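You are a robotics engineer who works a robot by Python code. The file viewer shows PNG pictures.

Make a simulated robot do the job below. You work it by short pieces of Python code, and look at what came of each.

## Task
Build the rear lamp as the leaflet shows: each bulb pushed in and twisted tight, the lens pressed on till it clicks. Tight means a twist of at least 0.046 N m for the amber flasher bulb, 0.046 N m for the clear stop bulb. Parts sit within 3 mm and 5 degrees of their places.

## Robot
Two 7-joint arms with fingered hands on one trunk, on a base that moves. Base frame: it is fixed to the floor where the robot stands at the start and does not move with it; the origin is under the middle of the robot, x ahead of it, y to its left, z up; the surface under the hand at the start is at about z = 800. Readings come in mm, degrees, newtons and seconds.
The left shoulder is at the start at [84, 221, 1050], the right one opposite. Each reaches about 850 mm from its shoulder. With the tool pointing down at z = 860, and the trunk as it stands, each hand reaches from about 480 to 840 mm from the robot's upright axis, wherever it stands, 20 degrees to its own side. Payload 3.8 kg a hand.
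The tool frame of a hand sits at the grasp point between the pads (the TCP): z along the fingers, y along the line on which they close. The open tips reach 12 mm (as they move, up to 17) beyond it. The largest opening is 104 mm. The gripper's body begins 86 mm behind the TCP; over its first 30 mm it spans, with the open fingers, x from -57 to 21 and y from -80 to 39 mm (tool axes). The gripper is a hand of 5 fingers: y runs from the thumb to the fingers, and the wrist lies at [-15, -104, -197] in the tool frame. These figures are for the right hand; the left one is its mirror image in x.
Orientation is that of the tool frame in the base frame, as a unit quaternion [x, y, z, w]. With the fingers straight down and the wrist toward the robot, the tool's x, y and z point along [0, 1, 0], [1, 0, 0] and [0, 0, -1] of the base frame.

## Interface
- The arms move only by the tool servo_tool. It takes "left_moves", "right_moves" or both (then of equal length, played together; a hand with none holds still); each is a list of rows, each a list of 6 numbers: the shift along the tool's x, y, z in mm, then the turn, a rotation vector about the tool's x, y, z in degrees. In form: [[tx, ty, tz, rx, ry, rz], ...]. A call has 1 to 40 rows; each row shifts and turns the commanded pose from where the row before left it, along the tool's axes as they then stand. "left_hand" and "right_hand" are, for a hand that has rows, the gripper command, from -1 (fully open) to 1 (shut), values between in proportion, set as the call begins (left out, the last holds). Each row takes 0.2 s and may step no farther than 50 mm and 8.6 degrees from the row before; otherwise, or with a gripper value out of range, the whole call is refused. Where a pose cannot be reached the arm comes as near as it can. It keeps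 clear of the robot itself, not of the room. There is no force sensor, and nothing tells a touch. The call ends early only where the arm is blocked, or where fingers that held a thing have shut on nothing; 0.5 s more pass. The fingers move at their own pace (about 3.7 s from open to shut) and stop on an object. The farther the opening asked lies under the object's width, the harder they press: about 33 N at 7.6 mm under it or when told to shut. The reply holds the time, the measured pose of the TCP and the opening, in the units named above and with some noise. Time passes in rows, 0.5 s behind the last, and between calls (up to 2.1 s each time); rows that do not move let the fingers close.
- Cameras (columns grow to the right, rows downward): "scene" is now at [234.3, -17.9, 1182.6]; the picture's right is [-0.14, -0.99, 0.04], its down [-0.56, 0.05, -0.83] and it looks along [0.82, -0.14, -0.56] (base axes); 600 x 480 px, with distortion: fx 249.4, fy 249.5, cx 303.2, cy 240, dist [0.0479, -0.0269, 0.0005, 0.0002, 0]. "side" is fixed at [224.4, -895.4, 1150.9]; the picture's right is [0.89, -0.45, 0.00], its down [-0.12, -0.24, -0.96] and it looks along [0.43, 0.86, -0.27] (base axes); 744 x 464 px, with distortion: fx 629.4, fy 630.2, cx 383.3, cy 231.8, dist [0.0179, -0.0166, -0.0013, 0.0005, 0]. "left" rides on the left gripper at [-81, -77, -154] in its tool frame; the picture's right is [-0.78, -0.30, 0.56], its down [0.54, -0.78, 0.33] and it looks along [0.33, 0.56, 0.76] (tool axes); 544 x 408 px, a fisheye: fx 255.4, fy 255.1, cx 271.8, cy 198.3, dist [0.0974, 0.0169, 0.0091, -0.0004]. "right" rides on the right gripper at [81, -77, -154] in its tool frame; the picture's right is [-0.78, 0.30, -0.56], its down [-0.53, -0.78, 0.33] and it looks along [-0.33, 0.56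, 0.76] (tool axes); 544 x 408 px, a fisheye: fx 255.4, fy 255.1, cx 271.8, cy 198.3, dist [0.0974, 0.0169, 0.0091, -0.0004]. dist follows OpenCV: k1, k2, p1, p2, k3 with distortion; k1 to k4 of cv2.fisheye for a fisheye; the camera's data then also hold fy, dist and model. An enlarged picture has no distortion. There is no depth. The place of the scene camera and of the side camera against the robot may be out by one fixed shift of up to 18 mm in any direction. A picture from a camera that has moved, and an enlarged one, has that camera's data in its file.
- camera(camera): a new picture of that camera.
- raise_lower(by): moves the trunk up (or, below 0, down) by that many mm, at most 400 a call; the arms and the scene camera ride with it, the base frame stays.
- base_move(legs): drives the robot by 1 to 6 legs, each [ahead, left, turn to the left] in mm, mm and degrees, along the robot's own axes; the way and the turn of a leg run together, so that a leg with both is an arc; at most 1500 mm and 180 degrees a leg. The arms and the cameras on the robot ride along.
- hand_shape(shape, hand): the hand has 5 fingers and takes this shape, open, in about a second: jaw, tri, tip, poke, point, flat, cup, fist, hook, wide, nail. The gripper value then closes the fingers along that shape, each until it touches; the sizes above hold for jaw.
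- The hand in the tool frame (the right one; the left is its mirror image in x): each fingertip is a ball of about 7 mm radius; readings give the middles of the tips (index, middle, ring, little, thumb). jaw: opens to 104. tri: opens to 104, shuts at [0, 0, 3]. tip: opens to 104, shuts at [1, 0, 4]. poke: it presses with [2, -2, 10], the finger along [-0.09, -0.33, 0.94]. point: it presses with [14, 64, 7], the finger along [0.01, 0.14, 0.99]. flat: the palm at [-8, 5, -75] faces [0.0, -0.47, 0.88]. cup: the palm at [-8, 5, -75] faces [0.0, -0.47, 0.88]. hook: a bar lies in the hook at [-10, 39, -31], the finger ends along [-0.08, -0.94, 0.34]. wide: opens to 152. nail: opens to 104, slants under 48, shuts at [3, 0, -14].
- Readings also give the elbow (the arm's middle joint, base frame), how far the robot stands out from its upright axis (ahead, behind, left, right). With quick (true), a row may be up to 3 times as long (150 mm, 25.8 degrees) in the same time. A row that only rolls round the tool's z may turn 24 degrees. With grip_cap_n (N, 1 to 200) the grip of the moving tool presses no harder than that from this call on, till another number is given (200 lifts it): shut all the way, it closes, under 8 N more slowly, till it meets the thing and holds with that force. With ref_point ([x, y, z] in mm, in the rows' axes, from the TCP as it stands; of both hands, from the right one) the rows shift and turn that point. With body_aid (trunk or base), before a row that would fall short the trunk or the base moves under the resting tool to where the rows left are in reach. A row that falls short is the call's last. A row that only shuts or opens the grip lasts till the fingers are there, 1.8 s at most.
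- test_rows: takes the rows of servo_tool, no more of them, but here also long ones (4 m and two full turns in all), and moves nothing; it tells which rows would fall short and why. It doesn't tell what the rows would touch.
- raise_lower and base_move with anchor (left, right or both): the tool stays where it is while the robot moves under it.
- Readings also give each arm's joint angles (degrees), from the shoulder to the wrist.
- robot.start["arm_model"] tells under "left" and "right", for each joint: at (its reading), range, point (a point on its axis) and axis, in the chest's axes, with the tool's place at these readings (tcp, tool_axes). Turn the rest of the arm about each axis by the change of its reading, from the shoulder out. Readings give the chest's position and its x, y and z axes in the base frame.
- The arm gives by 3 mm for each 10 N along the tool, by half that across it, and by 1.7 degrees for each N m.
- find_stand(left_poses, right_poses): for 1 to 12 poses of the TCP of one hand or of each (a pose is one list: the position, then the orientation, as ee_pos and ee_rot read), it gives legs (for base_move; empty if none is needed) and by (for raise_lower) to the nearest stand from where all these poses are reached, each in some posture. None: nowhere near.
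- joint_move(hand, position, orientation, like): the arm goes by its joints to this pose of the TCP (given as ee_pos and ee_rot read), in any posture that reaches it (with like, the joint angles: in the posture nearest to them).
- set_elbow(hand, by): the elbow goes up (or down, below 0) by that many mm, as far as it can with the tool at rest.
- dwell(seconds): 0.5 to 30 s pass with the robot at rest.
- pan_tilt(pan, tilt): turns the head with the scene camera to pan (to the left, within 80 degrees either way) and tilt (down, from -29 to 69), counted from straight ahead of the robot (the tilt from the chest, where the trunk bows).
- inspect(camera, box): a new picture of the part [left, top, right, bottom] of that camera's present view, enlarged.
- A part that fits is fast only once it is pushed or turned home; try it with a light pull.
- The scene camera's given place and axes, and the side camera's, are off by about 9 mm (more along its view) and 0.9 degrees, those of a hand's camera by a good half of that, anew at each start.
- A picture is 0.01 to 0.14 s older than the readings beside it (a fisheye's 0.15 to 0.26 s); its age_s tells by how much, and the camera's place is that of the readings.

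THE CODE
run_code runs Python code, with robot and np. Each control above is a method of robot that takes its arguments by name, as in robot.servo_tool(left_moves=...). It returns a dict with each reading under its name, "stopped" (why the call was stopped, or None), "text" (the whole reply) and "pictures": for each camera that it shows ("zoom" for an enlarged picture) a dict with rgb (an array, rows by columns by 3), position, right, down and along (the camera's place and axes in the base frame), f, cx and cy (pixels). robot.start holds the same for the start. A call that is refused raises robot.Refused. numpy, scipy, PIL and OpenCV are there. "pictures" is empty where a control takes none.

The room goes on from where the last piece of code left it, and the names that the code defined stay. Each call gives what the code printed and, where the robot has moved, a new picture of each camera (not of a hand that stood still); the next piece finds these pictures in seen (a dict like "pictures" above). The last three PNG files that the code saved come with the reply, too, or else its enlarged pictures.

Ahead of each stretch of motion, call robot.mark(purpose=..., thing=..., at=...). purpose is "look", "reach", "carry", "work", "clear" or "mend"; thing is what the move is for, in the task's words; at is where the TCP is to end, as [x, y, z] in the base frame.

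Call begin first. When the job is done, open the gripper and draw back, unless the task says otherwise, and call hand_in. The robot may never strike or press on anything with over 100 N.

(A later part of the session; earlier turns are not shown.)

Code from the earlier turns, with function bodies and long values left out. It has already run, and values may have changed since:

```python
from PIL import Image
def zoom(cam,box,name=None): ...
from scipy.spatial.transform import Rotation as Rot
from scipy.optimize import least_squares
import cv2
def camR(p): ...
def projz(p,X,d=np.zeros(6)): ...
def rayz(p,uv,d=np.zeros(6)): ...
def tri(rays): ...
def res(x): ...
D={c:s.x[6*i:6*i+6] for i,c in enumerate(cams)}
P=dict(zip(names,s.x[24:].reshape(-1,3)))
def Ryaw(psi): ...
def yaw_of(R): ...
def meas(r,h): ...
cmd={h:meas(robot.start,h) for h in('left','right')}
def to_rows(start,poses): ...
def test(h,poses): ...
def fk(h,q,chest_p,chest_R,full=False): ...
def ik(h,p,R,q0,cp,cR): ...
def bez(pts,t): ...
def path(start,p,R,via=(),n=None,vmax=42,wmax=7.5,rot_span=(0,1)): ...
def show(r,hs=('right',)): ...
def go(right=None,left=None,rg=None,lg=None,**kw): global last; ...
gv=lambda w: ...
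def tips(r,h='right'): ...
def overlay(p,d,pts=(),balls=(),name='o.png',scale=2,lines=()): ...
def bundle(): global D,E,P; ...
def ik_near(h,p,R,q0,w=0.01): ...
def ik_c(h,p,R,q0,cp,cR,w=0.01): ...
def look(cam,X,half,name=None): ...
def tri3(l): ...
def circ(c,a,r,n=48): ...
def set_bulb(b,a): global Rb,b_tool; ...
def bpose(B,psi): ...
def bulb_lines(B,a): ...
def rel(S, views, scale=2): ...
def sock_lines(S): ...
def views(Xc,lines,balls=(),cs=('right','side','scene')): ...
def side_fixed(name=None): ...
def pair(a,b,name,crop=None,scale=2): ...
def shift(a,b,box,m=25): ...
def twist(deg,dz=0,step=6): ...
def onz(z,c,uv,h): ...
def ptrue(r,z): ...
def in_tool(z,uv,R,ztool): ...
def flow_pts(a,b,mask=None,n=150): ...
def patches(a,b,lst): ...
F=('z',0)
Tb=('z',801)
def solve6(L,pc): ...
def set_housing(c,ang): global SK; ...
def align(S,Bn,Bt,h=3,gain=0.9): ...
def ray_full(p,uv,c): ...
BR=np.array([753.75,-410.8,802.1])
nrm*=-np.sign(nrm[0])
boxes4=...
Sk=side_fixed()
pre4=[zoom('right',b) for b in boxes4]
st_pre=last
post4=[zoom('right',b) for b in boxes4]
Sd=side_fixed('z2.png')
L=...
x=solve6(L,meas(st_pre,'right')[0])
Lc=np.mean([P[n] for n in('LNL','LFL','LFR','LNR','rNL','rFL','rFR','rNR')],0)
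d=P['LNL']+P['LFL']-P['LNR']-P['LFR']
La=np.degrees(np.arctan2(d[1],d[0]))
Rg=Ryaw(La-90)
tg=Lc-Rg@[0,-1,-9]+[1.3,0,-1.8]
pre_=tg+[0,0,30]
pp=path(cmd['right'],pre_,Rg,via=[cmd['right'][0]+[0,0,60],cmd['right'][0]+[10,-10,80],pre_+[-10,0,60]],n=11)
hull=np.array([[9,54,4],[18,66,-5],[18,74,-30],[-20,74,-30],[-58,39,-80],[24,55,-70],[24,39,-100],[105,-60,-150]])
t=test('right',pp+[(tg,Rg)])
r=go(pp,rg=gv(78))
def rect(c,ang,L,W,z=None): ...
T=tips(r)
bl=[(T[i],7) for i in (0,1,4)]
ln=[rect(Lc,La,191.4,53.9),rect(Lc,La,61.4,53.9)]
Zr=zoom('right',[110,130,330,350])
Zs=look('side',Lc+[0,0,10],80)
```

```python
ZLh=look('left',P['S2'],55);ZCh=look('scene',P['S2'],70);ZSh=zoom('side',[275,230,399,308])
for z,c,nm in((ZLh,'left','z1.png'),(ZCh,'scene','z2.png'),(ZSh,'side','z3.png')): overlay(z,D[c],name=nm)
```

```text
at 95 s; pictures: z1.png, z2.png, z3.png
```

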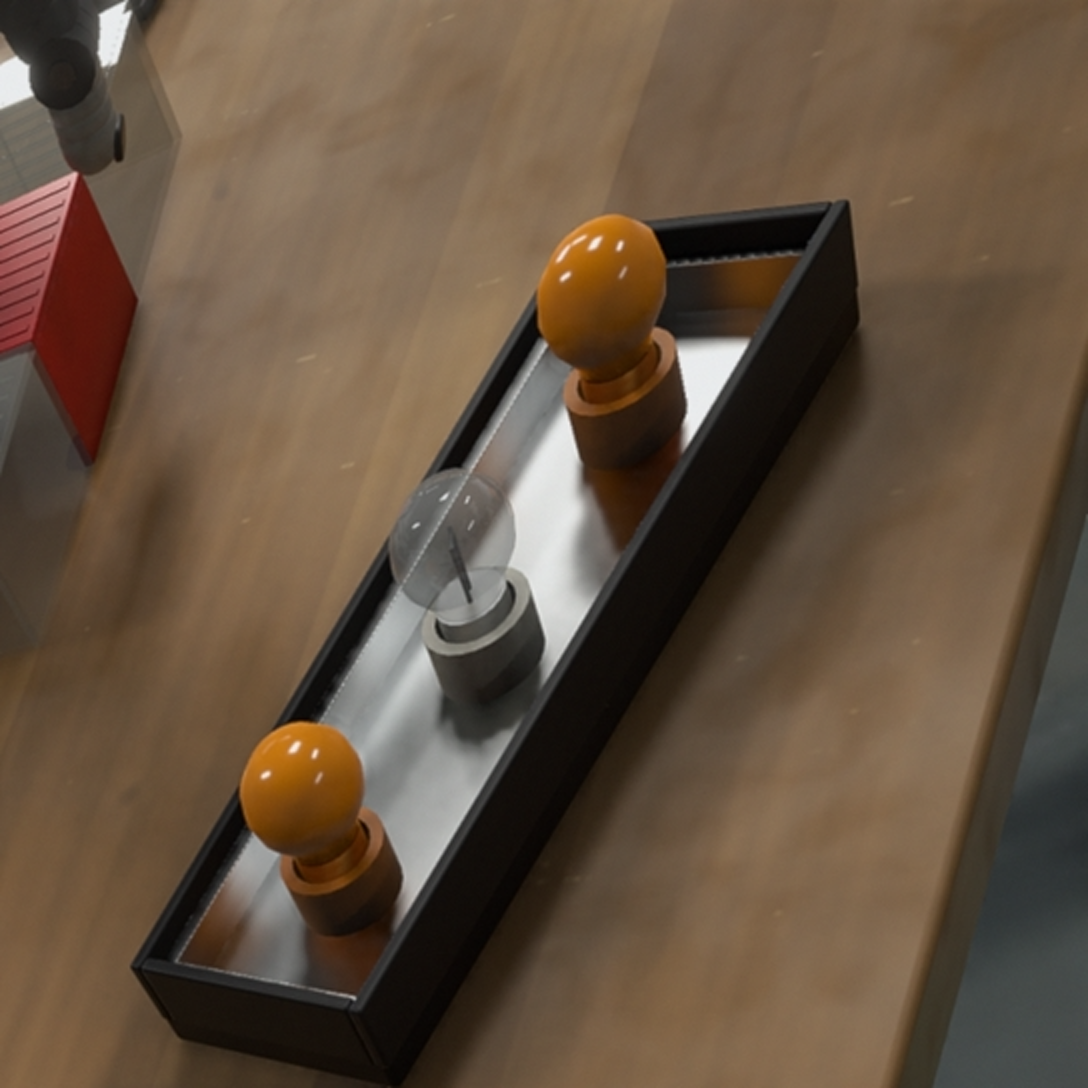

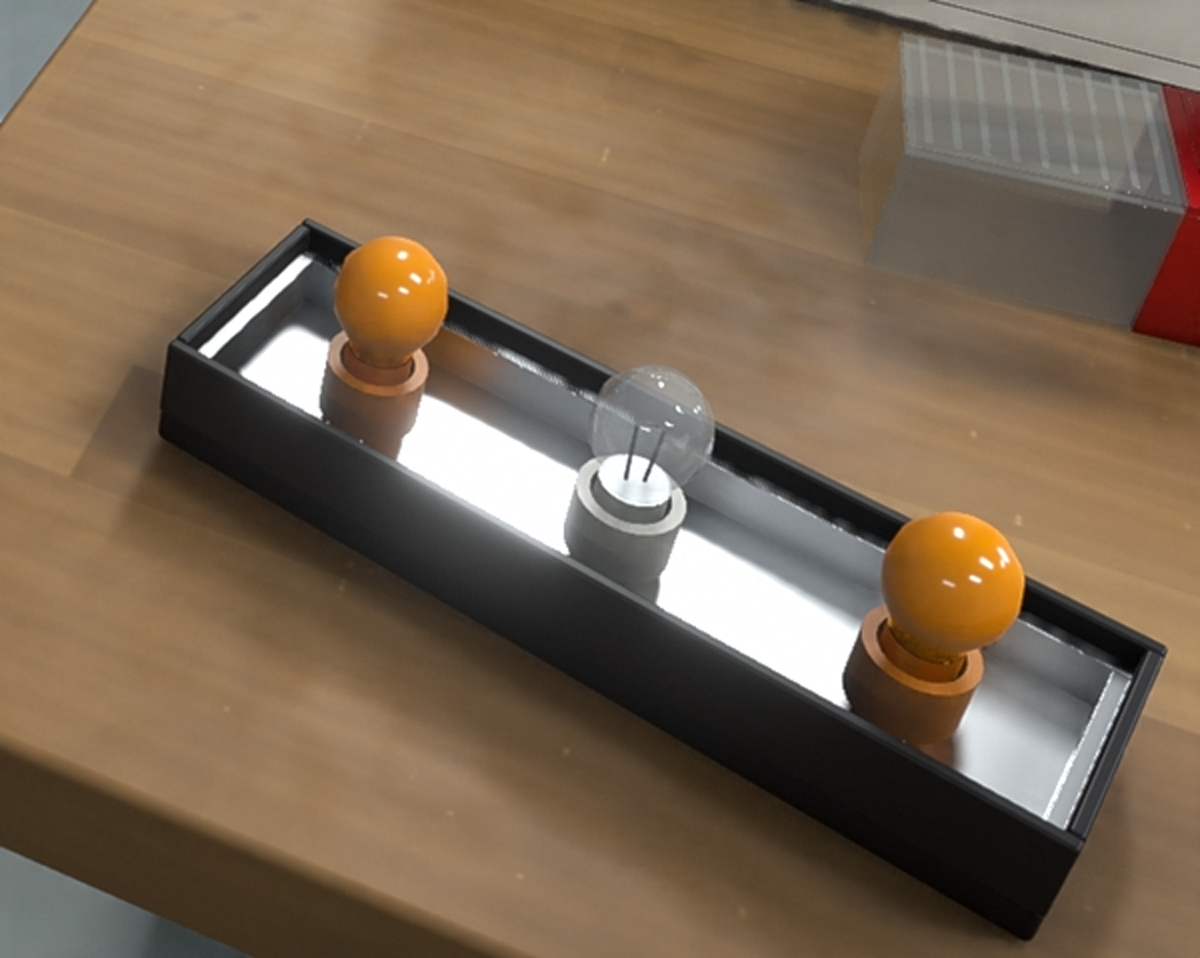

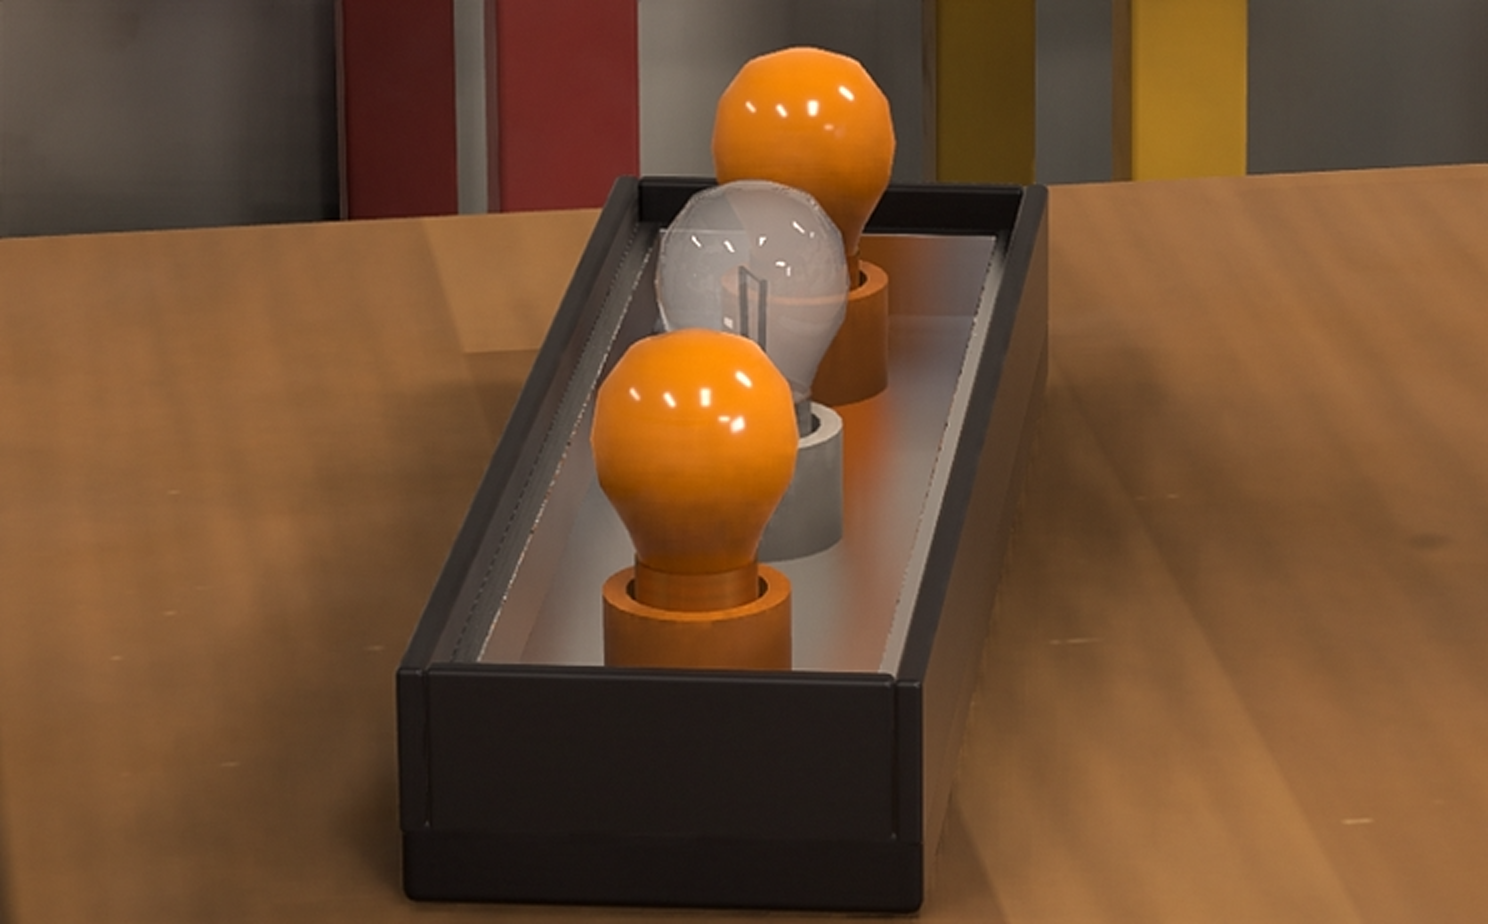

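```python
h2=lambda u:(np.array(u)+.5)/2-.5
Hobs={'left':(ZLh,dict(FL=(131,966),NL=(359,1012),NR=(850,200))),'scene':(ZCh,dict(FL=(305,218),NL=(168,345),FR=(1168,649),NR=(1084,846))),'side':(ZSh,dict(NL=(616,177),FL=(1048,185),FR=(923,681),NR=(397,668)))}
CN=dict(NL=0,FL=1,FR=2,NR=3)
def f(x):
    rc=rect(x[:2].tolist()+[831],x[2],x[3],x[4]);r=[]
    for j,(c,(z,o)) in enumerate(Hobs.items()):
        for k,uv in o.items(): r+=list(projz(z,rc[CN[k]],D[c])+x[5+2*j:7+2*j]-h2(uv))
    return np.r_[r,x[5:]/[2,2,4,4,.3,.3]]
s=least_squares(f,[573,-42,62,198.3,60.8,0,0,0,0,0,0]);print(s.x,s.fun);Hc=np.r_[s.x[:2],831];Hang=s.x[2];HL,HW=s.x[3:5]
for uvs in(((302,787),(391,292),(804,138)),((452,540),(653,425),(752,276)),((602,292),(953,582),(695,431))):
    print('globe',tri3([(ZLh,'left',h2(uvs[0])),(ZCh,'scene',h2(uvs[1])),(ZSh,'side',h2(uvs[2]))]))
p,R=cmd['right'];tg=p+[0.8,0.8,-30.5]
r=go(path(cmd['right'],tg,R,n=4))
r=go([cmd['right']],rg=1,grip_cap_n=20)
T=tips(r);bl=[(T[i],7) for i in (0,1,4)]
Zr=zoom('right',[110,130,330,350]);overlay(Zr,D['right'],lines=ln,name='z1.png')
Zs=look('side',Lc+[0,0,-10],80);overlay(Zs,D['side'],lines=ln,name='z2.png')
print(ptrue(r,Zr))
```

```text
[574.52 -43.11  61.24 199.03  61.14  -1.9    0.3    2.09   2.99  -0.04  -0.08] [-0.61  0.6   1.25  0.71 -0.17 -1.39  1.59 -0.09  0.7  -0.08 -0.29 -1.79 -2.13  1.77  0.79 -0.7  -0.75 -1.23 -0.58  0.59  0.93  2.19 -0.95  0.15
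  0.52  0.75 -0.12 -0.25]
  res [0.67, 0.69, 0.39]
globe [604.55  10.6  848.15]
  res [0.78, 0.76, 0.58]
globe [574.62 -43.69 847.99]
  res [0.9, 1.18, 0.82]
globe [544.55 -97.93 847.77]
t 96.1 stopped None chest [42.6, 13.2, 1059.6]
right pos [ 712.6 -217.3  832. ] cmd [ 713.83 -216.63  830.41] yaw -8.9 rot err [0.09 0.07 0.24] gap 74.4 
 tips [[9.3, 46.5, 3.8], [-9.1, 46.2, 4.2], [-24.9, -6.9, -55.2], [-35.1, -7.6, -61.2], [-0.4, -47.0, 3.1]] 
 q [-34.3, 115.2, 35.2, 95.8, 70.2, -50.7, 65.0]
t 98.0 stopped None chest [42.6, 13.3, 1059.6]
right pos [ 712.6 -217.   832.3] cmd [ 713.83 -216.63  830.41] yaw -8.9 rot err [0.01 0.16 0.24] gap 46.4 
 tips [[9.2, 31.3, 4.7], [-9.7, 30.7, 4.1], [-24.1, -7.3, -60.4], [-36.1, -6.6, -66.2], [-0.3, -31.8, 2.4]] 
 q [-34.3, 115.2, 35.2, 95.8, 70.2, -50.7, 65.0]
(array([ 712.6, -217. ,  832.3]), array([ 714.14, -216.43,  831.46]))
at 98 s; pictures: scene, right, side, z1.png, z2.png
```

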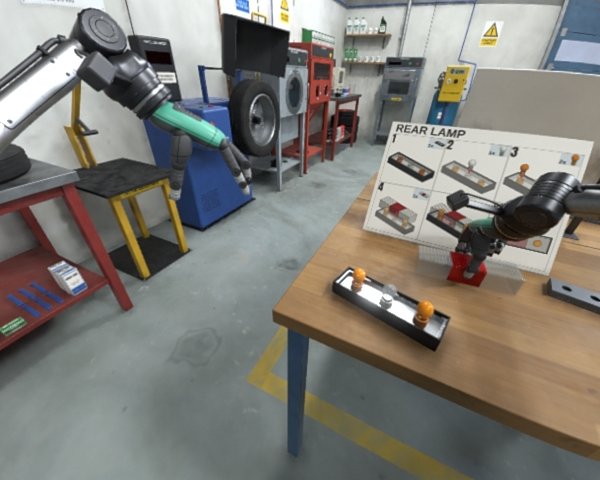

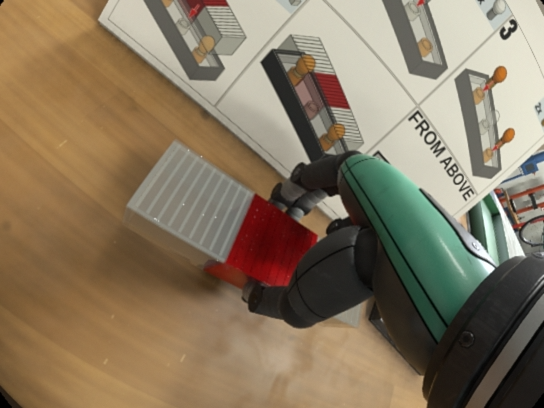

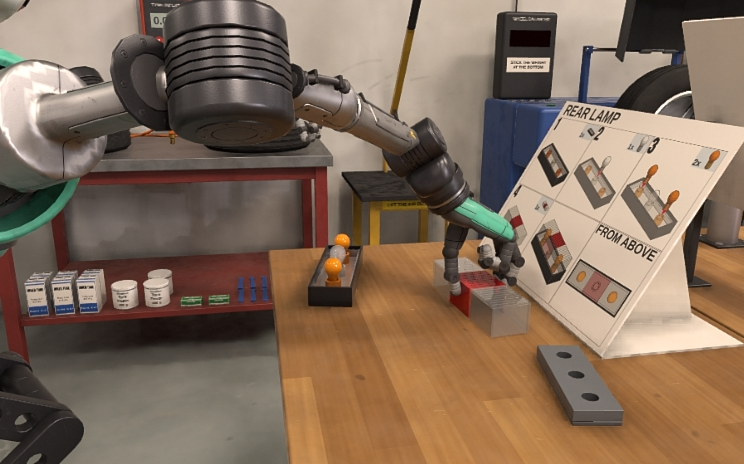

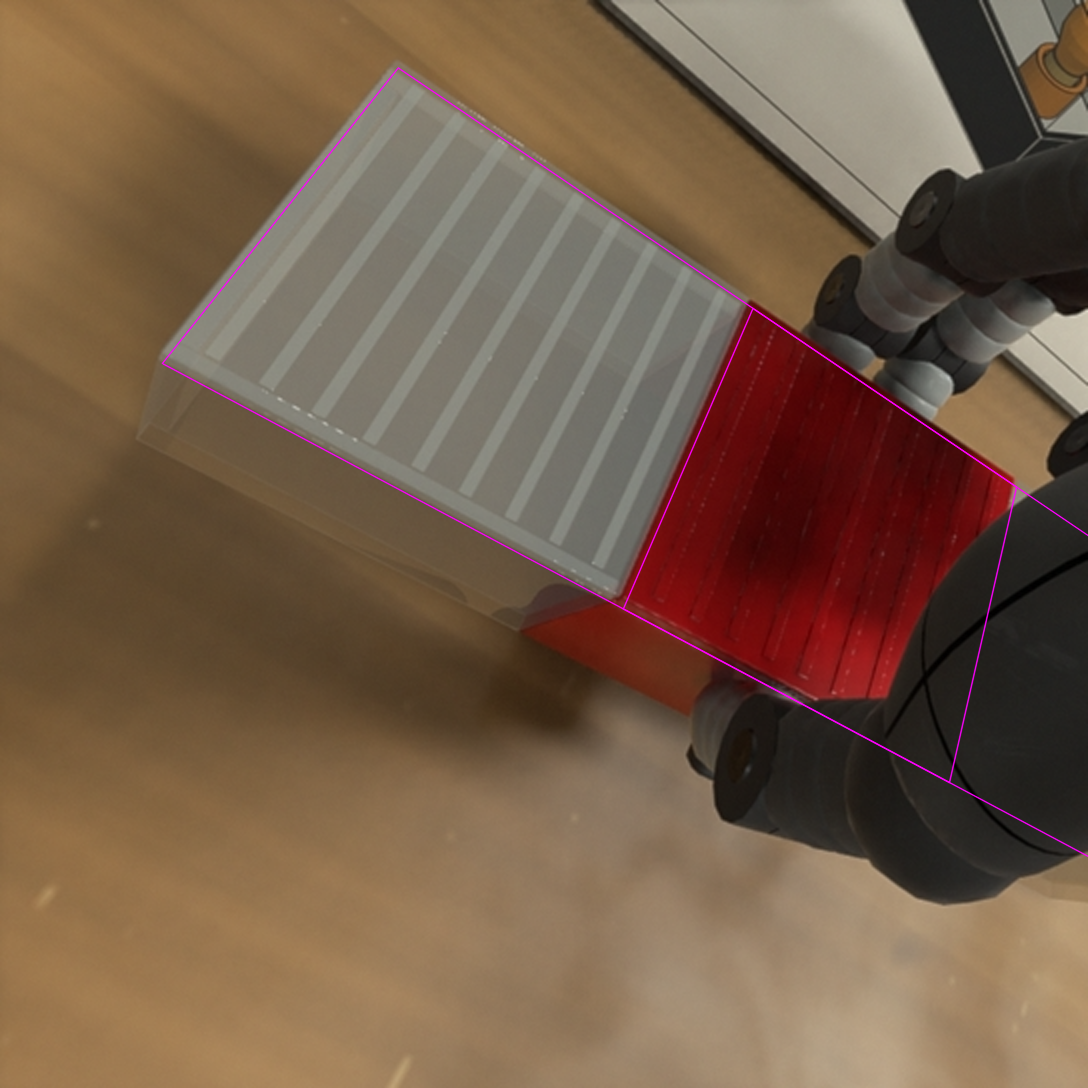

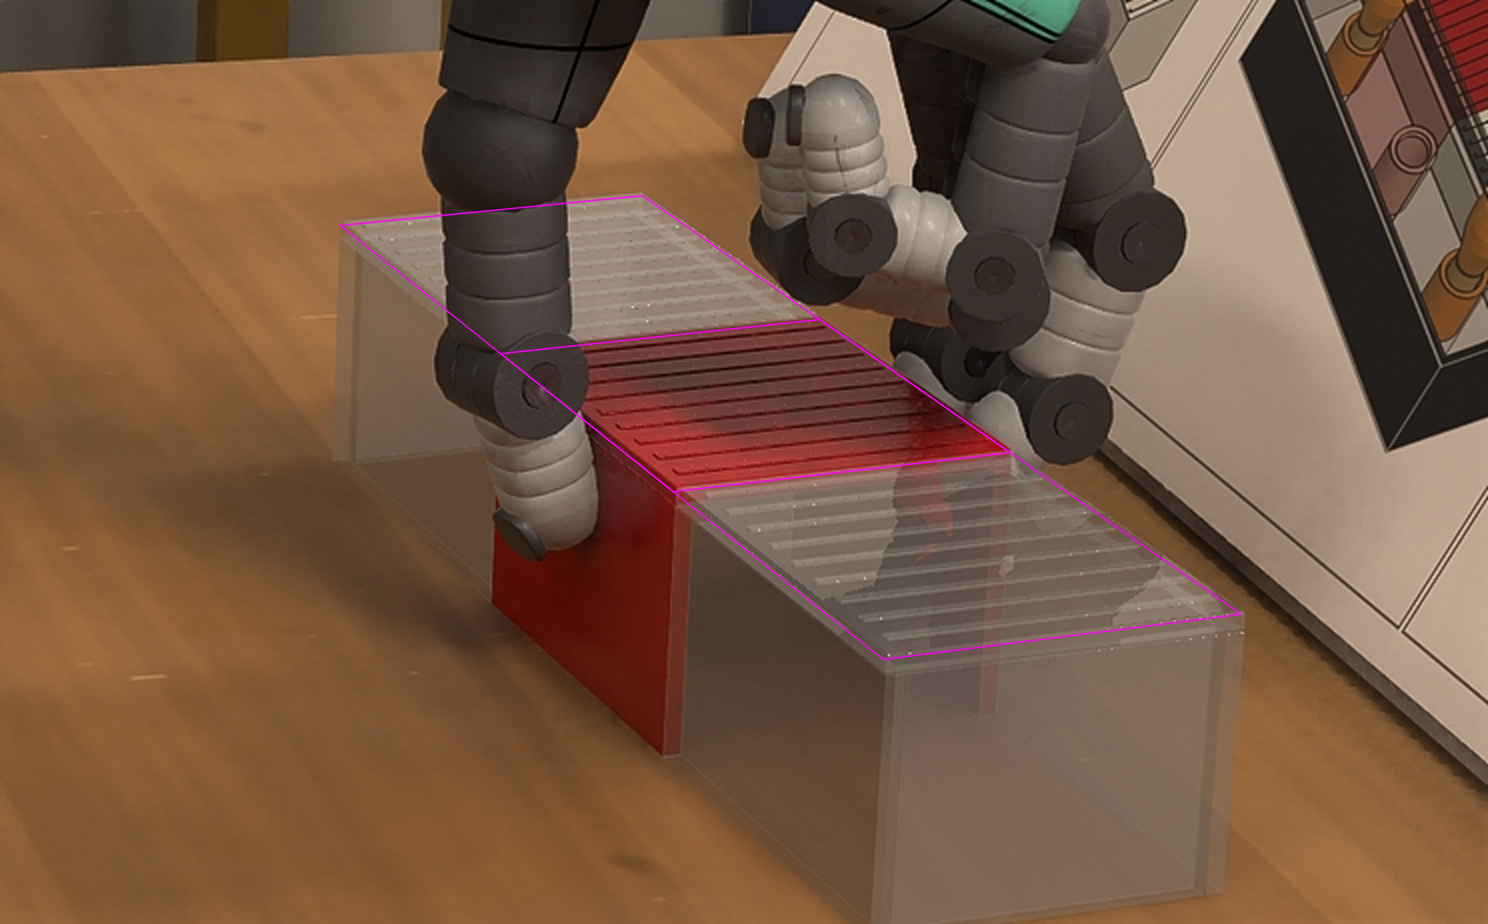

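```python
p0,R0g=cmd['right'];LH=40.7
Lb=Lc+[0.4,0,-LH];l_tool=R0g.T@(Lb-p0);print(l_tool)
Q=Rot.from_euler('z',Hang-La,degrees=True).as_matrix();Rt=Q@R0g
pt=Hc+[0,0,8]-Rt@l_tool
pp=path(cmd['right'],pt,Rt,via=[p0+[0,0,80],p0+[-10,10,120],pt+[0,0,90],pt+[0,0,90],pt+[0,0,60]],n=16,rot_span=(0.1,0.8))
print(np.array([p for p,_ in pp]).round(0).T)
t=test('right',pp+[(pt-[0,0,22],Rt)]);print(t)
```

```text
[-1.05 -2.56 29.4 ]
[[ 714.  714.  712.  708.  698.  683.  665.  646.  626.  607.  590.  579.  577.  577.  577.  577.]
 [-217. -216. -215. -210. -197. -179. -156. -132. -106.  -82.  -59.  -46.  -44.  -43.  -43.  -43.]
 [ 834.  845.  862.  883.  904.  920.  932.  940.  945.  946.  941.  922.  900.  883.  872.  868.]]
every row is in reach
right fingertips at the last pose, as now bent (base frame): [[608.0, -51.0, 844.0], [599.0, -67.0, 844.0], [558.0, -62.0, 908.0], [553.0, -72.0, 914.0], [548.0, -29.0, 845.0]]
at 98 s; pictures: scene, side
```

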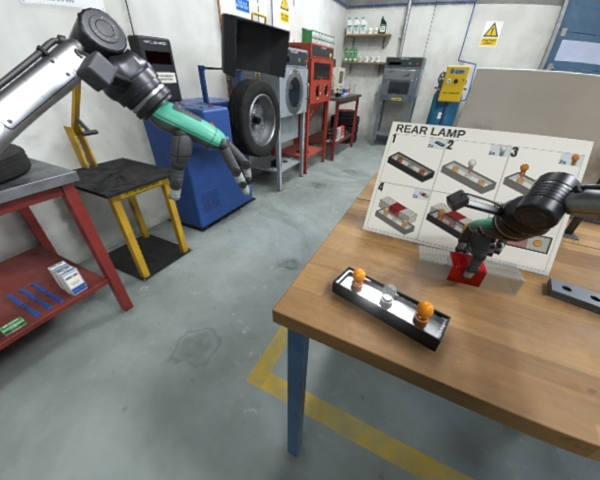

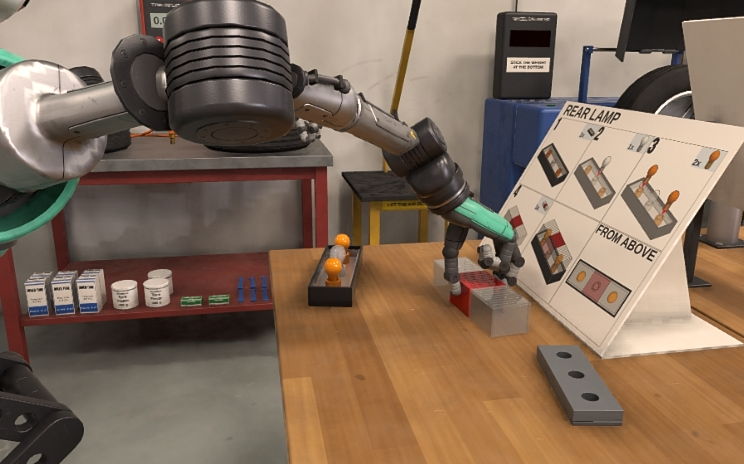

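```python
ph=pt+[0,0,29]
pp=path(cmd['right'],ph,Rt,via=[p0+[0,0,80],p0+[-10,10,110],ph+[0,0,45],ph+[0,0,25]],n=14,rot_span=(0.1,0.85))
robot.mark(purpose='carry',thing='lens',at=[float(v) for v in pt-[0,0,14]])
r=go(pp)
def lens_pts(c,Rl,L=191.4,W=53.9):
    # Rl columns: along (to the left), across (far), up
    o={}
    for nm,l in(('L',L),('r',61.4)):
        for k,(a,b) in dict(NL=(1,-1),FL=(1,1),FR=(-1,1),NR=(-1,-1)).items():
            for t,z in(('t',LH),('b',0)): o[nm+k+t]=np.array(c)+Rl@[a*l/2,b*W/2,z]
    return o
def frameH(ang):
    u=np.array([np.cos(np.radians(ang)),np.sin(np.radians(ang)),0]);return np.array([u,[u[1],-u[0],0],[0,0,1]]).T
def lens_lines(o):
    ks=['NL','FL','FR','NR','NL']
    return [[o[n+k+t] for k in ks] for n in'Lr' for t in'tb']
def lens_views(c,Rl,draw=True,cs=('left','side','scene')):
    global LV
    LV={'left':look('left',Hc+[0,0,20],56),'side':look('side',Hc+[0,0,22],68),'scene':look('scene',Hc+[0,0,15],72),'right':zoom('right',[110,130,330,350])}
    o=lens_pts(c,Rl)
    for cc,nm in zip(cs,('z1.png','z2.png','z3.png')):
        overlay(LV[cc],D[cc],pts=(list(o.values())+rect(Hc,Hang,HL,HW)) if draw else (),name=nm)
        print(cc,{k:tuple(((projz(LV[cc],X,D[cc])+.5)*2-.5).round().astype(int).tolist()) for k,X in list(o.items())+list(zip(['NL','FL','FR','NR'],rect(Hc,Hang,HL,HW)))})
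lens_views(Hc+[0,0,37],frameH(Hang))
```

```text
t 101.2 stopped None chest [43.2, 13.6, 1059.5]
right pos [575.8 -44.6 897.4] cmd [577.27 -43.42 897.4 ] yaw -28.9 rot err [-0.06  0.1   0.16] gap 45.8 
 tips [[9.2, 31.3, 4.7], [-9.7, 30.7, 4.1], [-25.4, -3.3, -65.4], [-37.2, -5.9, -71.5], [1.0, -32.8, 3.2]] 
 q [-29.1, 137.5, 46.5, 117.2, 79.9, -81.3, 113.8]
left {'LNLt': (272, 822), 'LNLb': (343, 963), 'LFLt': (57, 803), 'LFLb': (139, 932), 'LFRt': (531, 11), 'LFRb': (576, 203), 'LNRt': (796, -54), 'LNRb': (822, 162), 'rNLt': (450, 524), 'rNLb': (506, 691), 'rFLt': (218, 534), 'rFLb': (287, 684), 'rFRt': (370, 280), 'rFRb': (427, 450), 'rNRt': (618, 243), 'rNRb': (659, 434), 'NL': (403, 1089), 'FL': (182, 1045), 'FR': (604, 341), 'NR': (867, 312)}
side {'LNLt': (638, -73), 'LNLb': (643, 187), 'LFLt': (994, -68), 'LFLb': (995, 192), 'LFRt': (875, 277), 'LFRb': (879, 588), 'LNRt': (443, 270), 'LNRb': (452, 581), 'rNLt': (580, 29), 'rNLb': (586, 304), 'rFLt': (958, 34), 'rFLb': (960, 310), 'rFRt': (921, 144), 'rFRb': (923, 436), 'rNRt': (518, 138), 'rNRb': (526, 430), 'NL': (628, 411), 'FL': (1022, 417), 'FR': (907, 876), 'NR': (427, 867)}
scene {'LNLt': (201, 130), 'LNLb': (180, 275), 'LFLt': (326, 30), 'LFLb': (301, 170), 'LFRt': (1229, 410), 'LFRb': (1148, 563), 'LNRt': (1158, 575), 'LNRb': (1074, 733), 'rNLt': (475, 257), 'rNLb': (438, 407), 'rFLt': (588, 141), 'rFLb': (549, 285), 'rFRt': (875, 261), 'rFRb': (818, 410), 'rNRt': (778, 398), 'rNRb': (722, 552), 'NL': (141, 397), 'FL': (275, 274), 'FR': (1106, 687), 'NR': (1021, 884)}
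at 101 s; pictures: scene, right, side, z1.png, z2.png, z3.png
```

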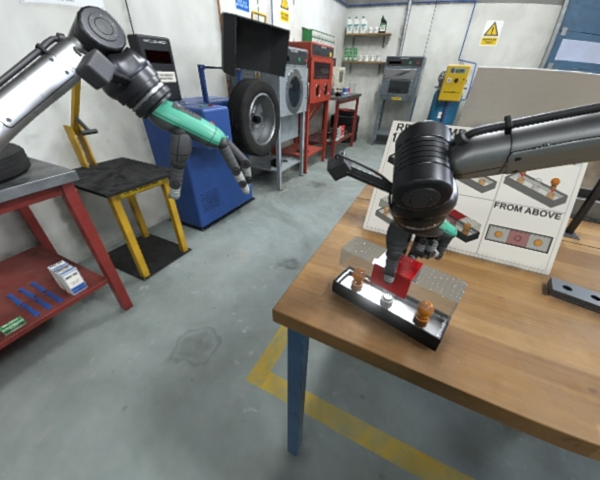

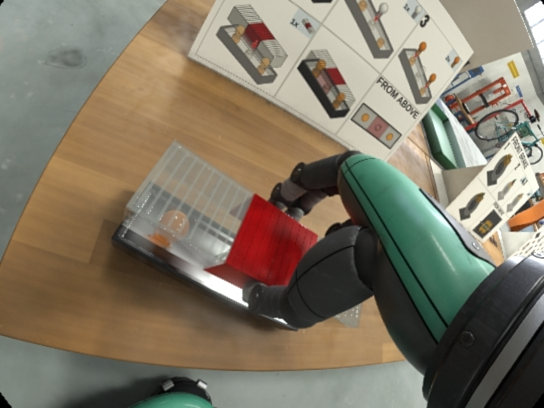

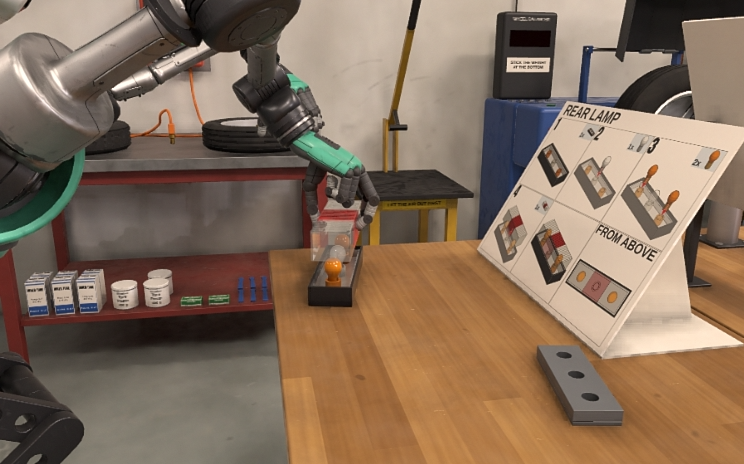

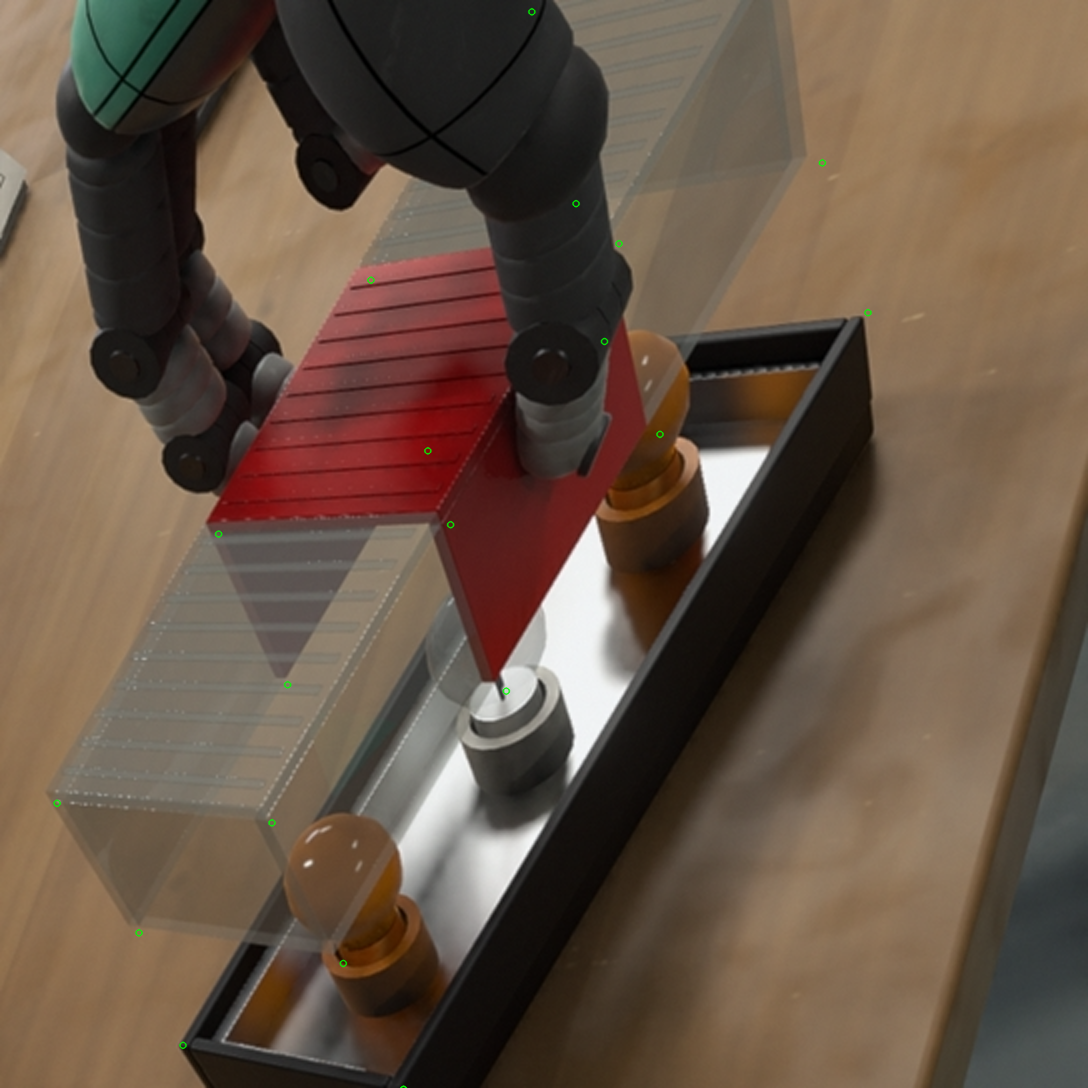

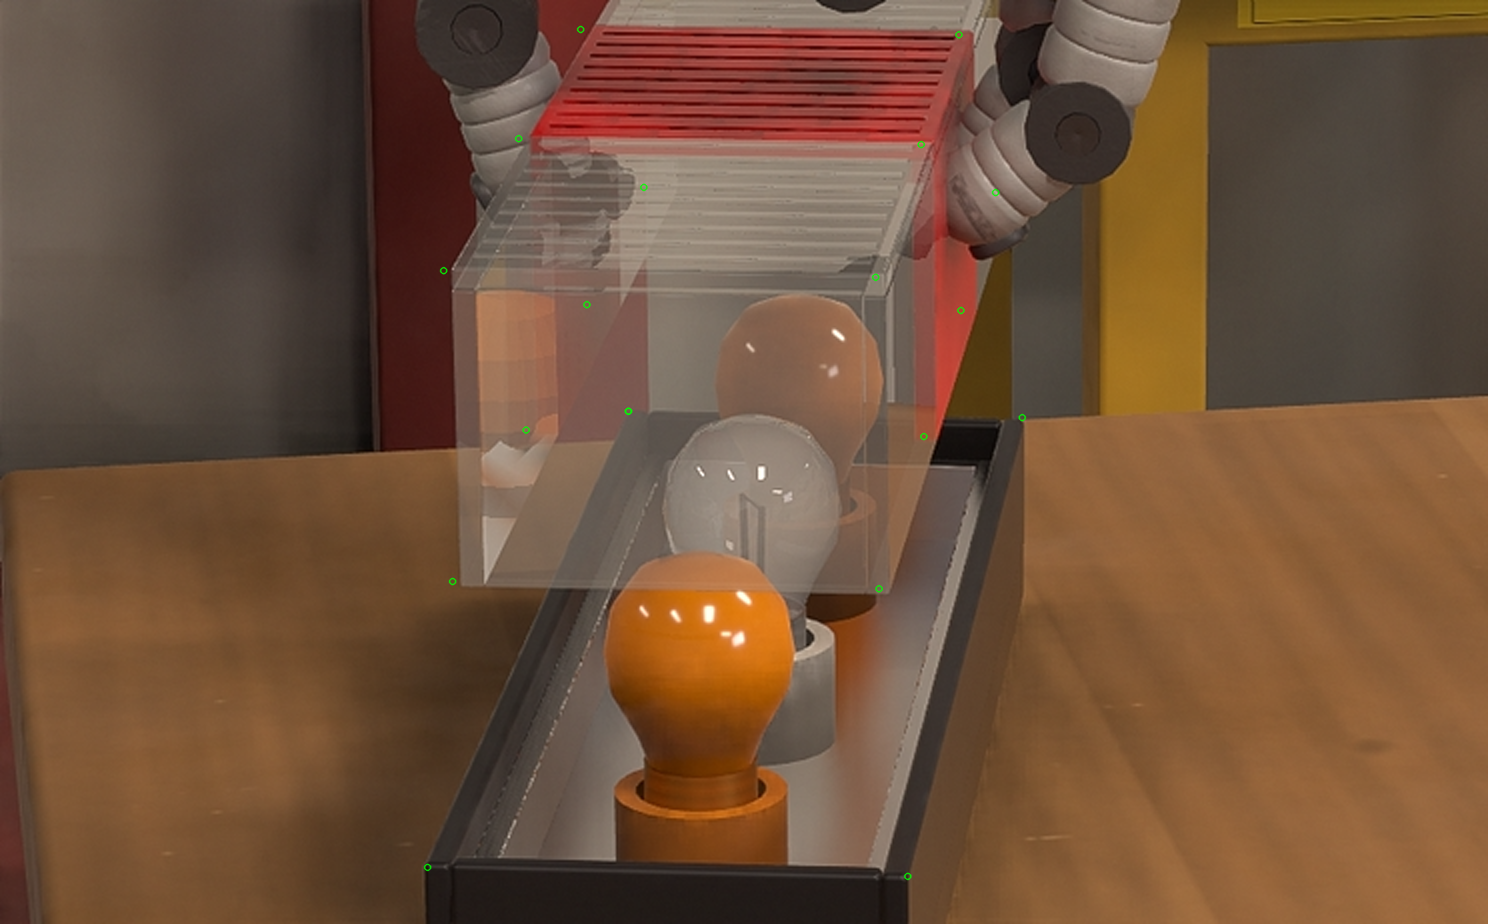

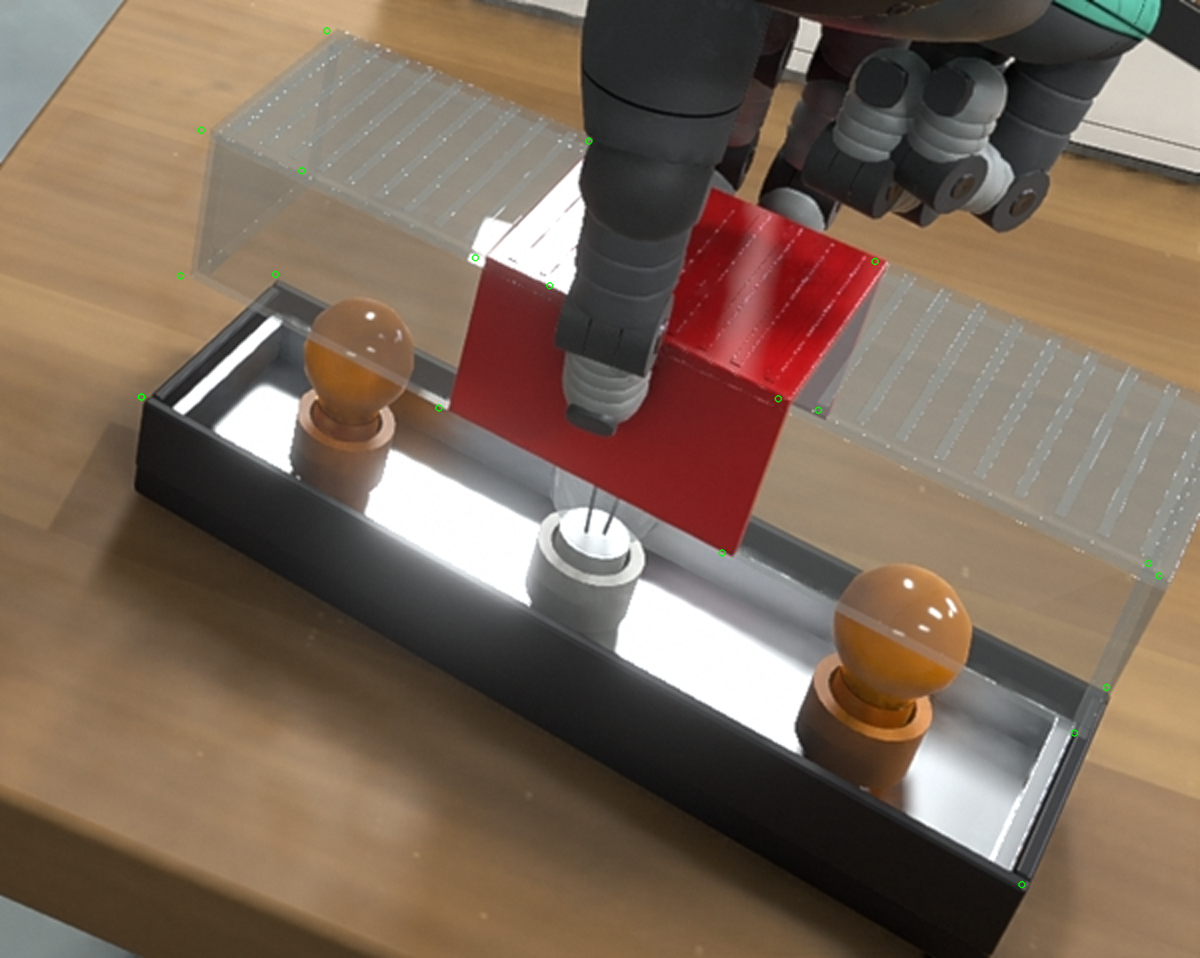

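```python
def fit_lens(O,h0):
    FH=frameH(Hang);rc=rect(Hc,Hang,HL,HW);cs=list(O)
    def f(x):
        o=lens_pts(Hc+x[:3],Rot.from_rotvec(np.radians(x[3:6])).as_matrix()@FH,x[6],x[7]);o.update({k:rc[i] for k,i in CN.items()});r=[]
        for j,c in enumerate(cs):
            for k,uv in O[c].items(): r+=list(projz(LV[c],o[k],D[c])+x[8+2*j:10+2*j]-h2(uv))
        return np.r_[r,(x[6]-191.4)/.5,(x[7]-53.9)/.3,x[8:]/np.repeat([.3 if c=='side' else 6 for c in cs],2)]
    s=least_squares(f,np.r_[0,0,h0,0,0,0,191.4,53.9,np.zeros(2*len(cs))],loss='soft_l1')
    print('along,across,up',FH.T@s.x[:3],'rot',FH.T@s.x[3:6],'size',s.x[6:8],'px off',s.x[8:],'rms',np.sqrt(np.mean(s.fun**2)).round(2));return s.x
x=fit_lens({'left':dict(LNLt=(261,813),LFLt=(47,793),LFLb=(130,925),LNRb=(806,156),rNLt=(438,515),rNLb=(494,682),rFLt=(206,524),rFLb=(277,677),rFRt=(358,269),rNRb=(646,426),FL=(181,1044),NR=(862,316)),
'side':dict(LFRt=(887,277),LFRb=(889,594),LNRt=(452,270),LNRb=(461,586),rNLt=(596,26),rFLt=(973,31),rFRt=(935,142),rFRb=(936,437),rNRt=(532,136),FL=(1023,420),FR=(909,877),NR=(426,865)),
'scene':dict(LNLt=(214,133),LNLb=(192,277),LFLt=(338,30),LNRt=(1171,581),LNRb=(1085,740),rNLt=(487,258),rNLb=(449,409),rFRt=(887,263),rNRt=(790,401),rNRb=(733,555),NL=(145,400),FL=(277,281),FR=(1110,696),NR=(1028,889))},37)
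def lens_fix(x,h):
    p,R=cmd['right'];B=p+R@l_tool;Q=Rot.from_rotvec(-np.radians(x[3:6])).as_matrix()
    return B+Q@(p-B)+np.array([0,0,h])-x[:3],Q@R
pt,Rt=lens_fix(x,2.5)
r=go(path(cmd['right'],pt,Rt,via=[pt+[0,0,20]],n=5))
lens_views(Hc+[0,0,2.5],frameH(Hang),draw=False)
```

```text
along,across,up [-1.06  1.86 37.58] rot [ 0.05  0.17 -0.22] size [191.56  54.  ] px off [-2.36 -0.6   0.11  0.05  1.35  3.41] rms 0.93
t 102.5 stopped None chest [41.7, 13.8, 1059.9]
right pos [575.1 -40.3 863.3] cmd [576.17 -41.5  862.32] yaw -28.4 rot err [ 0.03  0.43 -0.13] gap 45.9 
 tips [[9.2, 31.3, 4.7], [-9.7, 30.7, 4.1], [-25.4, -3.3, -65.4], [-37.2, -5.9, -71.5], [0.0, -32.9, 2.7]] 
 q [-36.4, 136.7, 48.8, 117.5, 74.1, -81.6, 116.6]
left {'LNLt': (333, 943), 'LNLb': (394, 1064), 'LFLt': (127, 914), 'LFLb': (199, 1027), 'LFRt': (569, 176), 'LFRb': (608, 343), 'LNRt': (818, 132), 'LNRb': (840, 318), 'rNLt': (498, 667), 'rNLb': (546, 810), 'rFLt': (278, 663), 'rFLb': (338, 794), 'rFRt': (419, 426), 'rFRb': (469, 575), 'rNRt': (654, 407), 'rNRb': (689, 571), 'NL': (403, 1088), 'FL': (183, 1044), 'FR': (604, 341), 'NR': (868, 312)}
side {'LNLt': (643, 148), 'LNLb': (648, 403), 'LFLt': (995, 153), 'LFLb': (996, 408), 'LFRt': (878, 541), 'LFRb': (881, 846), 'LNRt': (451, 534), 'LNRb': (459, 838), 'rNLt': (586, 263), 'rNLb': (592, 533), 'rFLt': (960, 268), 'rFLb': (962, 539), 'rFRt': (923, 392), 'rFRb': (926, 678), 'rNRt': (524, 386), 'rNRb': (532, 671), 'NL': (628, 411), 'FL': (1022, 417), 'FR': (907, 876), 'NR': (427, 867)}
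scene {'LNLt': (187, 252), 'LNLb': (168, 387), 'LFLt': (310, 147), 'LFLb': (287, 278), 'LFRt': (1171, 541), 'LFRb': (1097, 681), 'LNRt': (1096, 712), 'LNRb': (1020, 854), 'rNLt': (450, 385), 'rNLb': (416, 523), 'rFLt': (562, 262), 'rFLb': (525, 396), 'rFRt': (835, 387), 'rFRb': (783, 525), 'rNRt': (738, 530), 'rNRb': (686, 671), 'NL': (145, 396), 'FL': (280, 272), 'FR': (1117, 688), 'NR': (1032, 887)}
at 103 s; pictures: scene, right, side, z1.png, z2.png, z3.png
```

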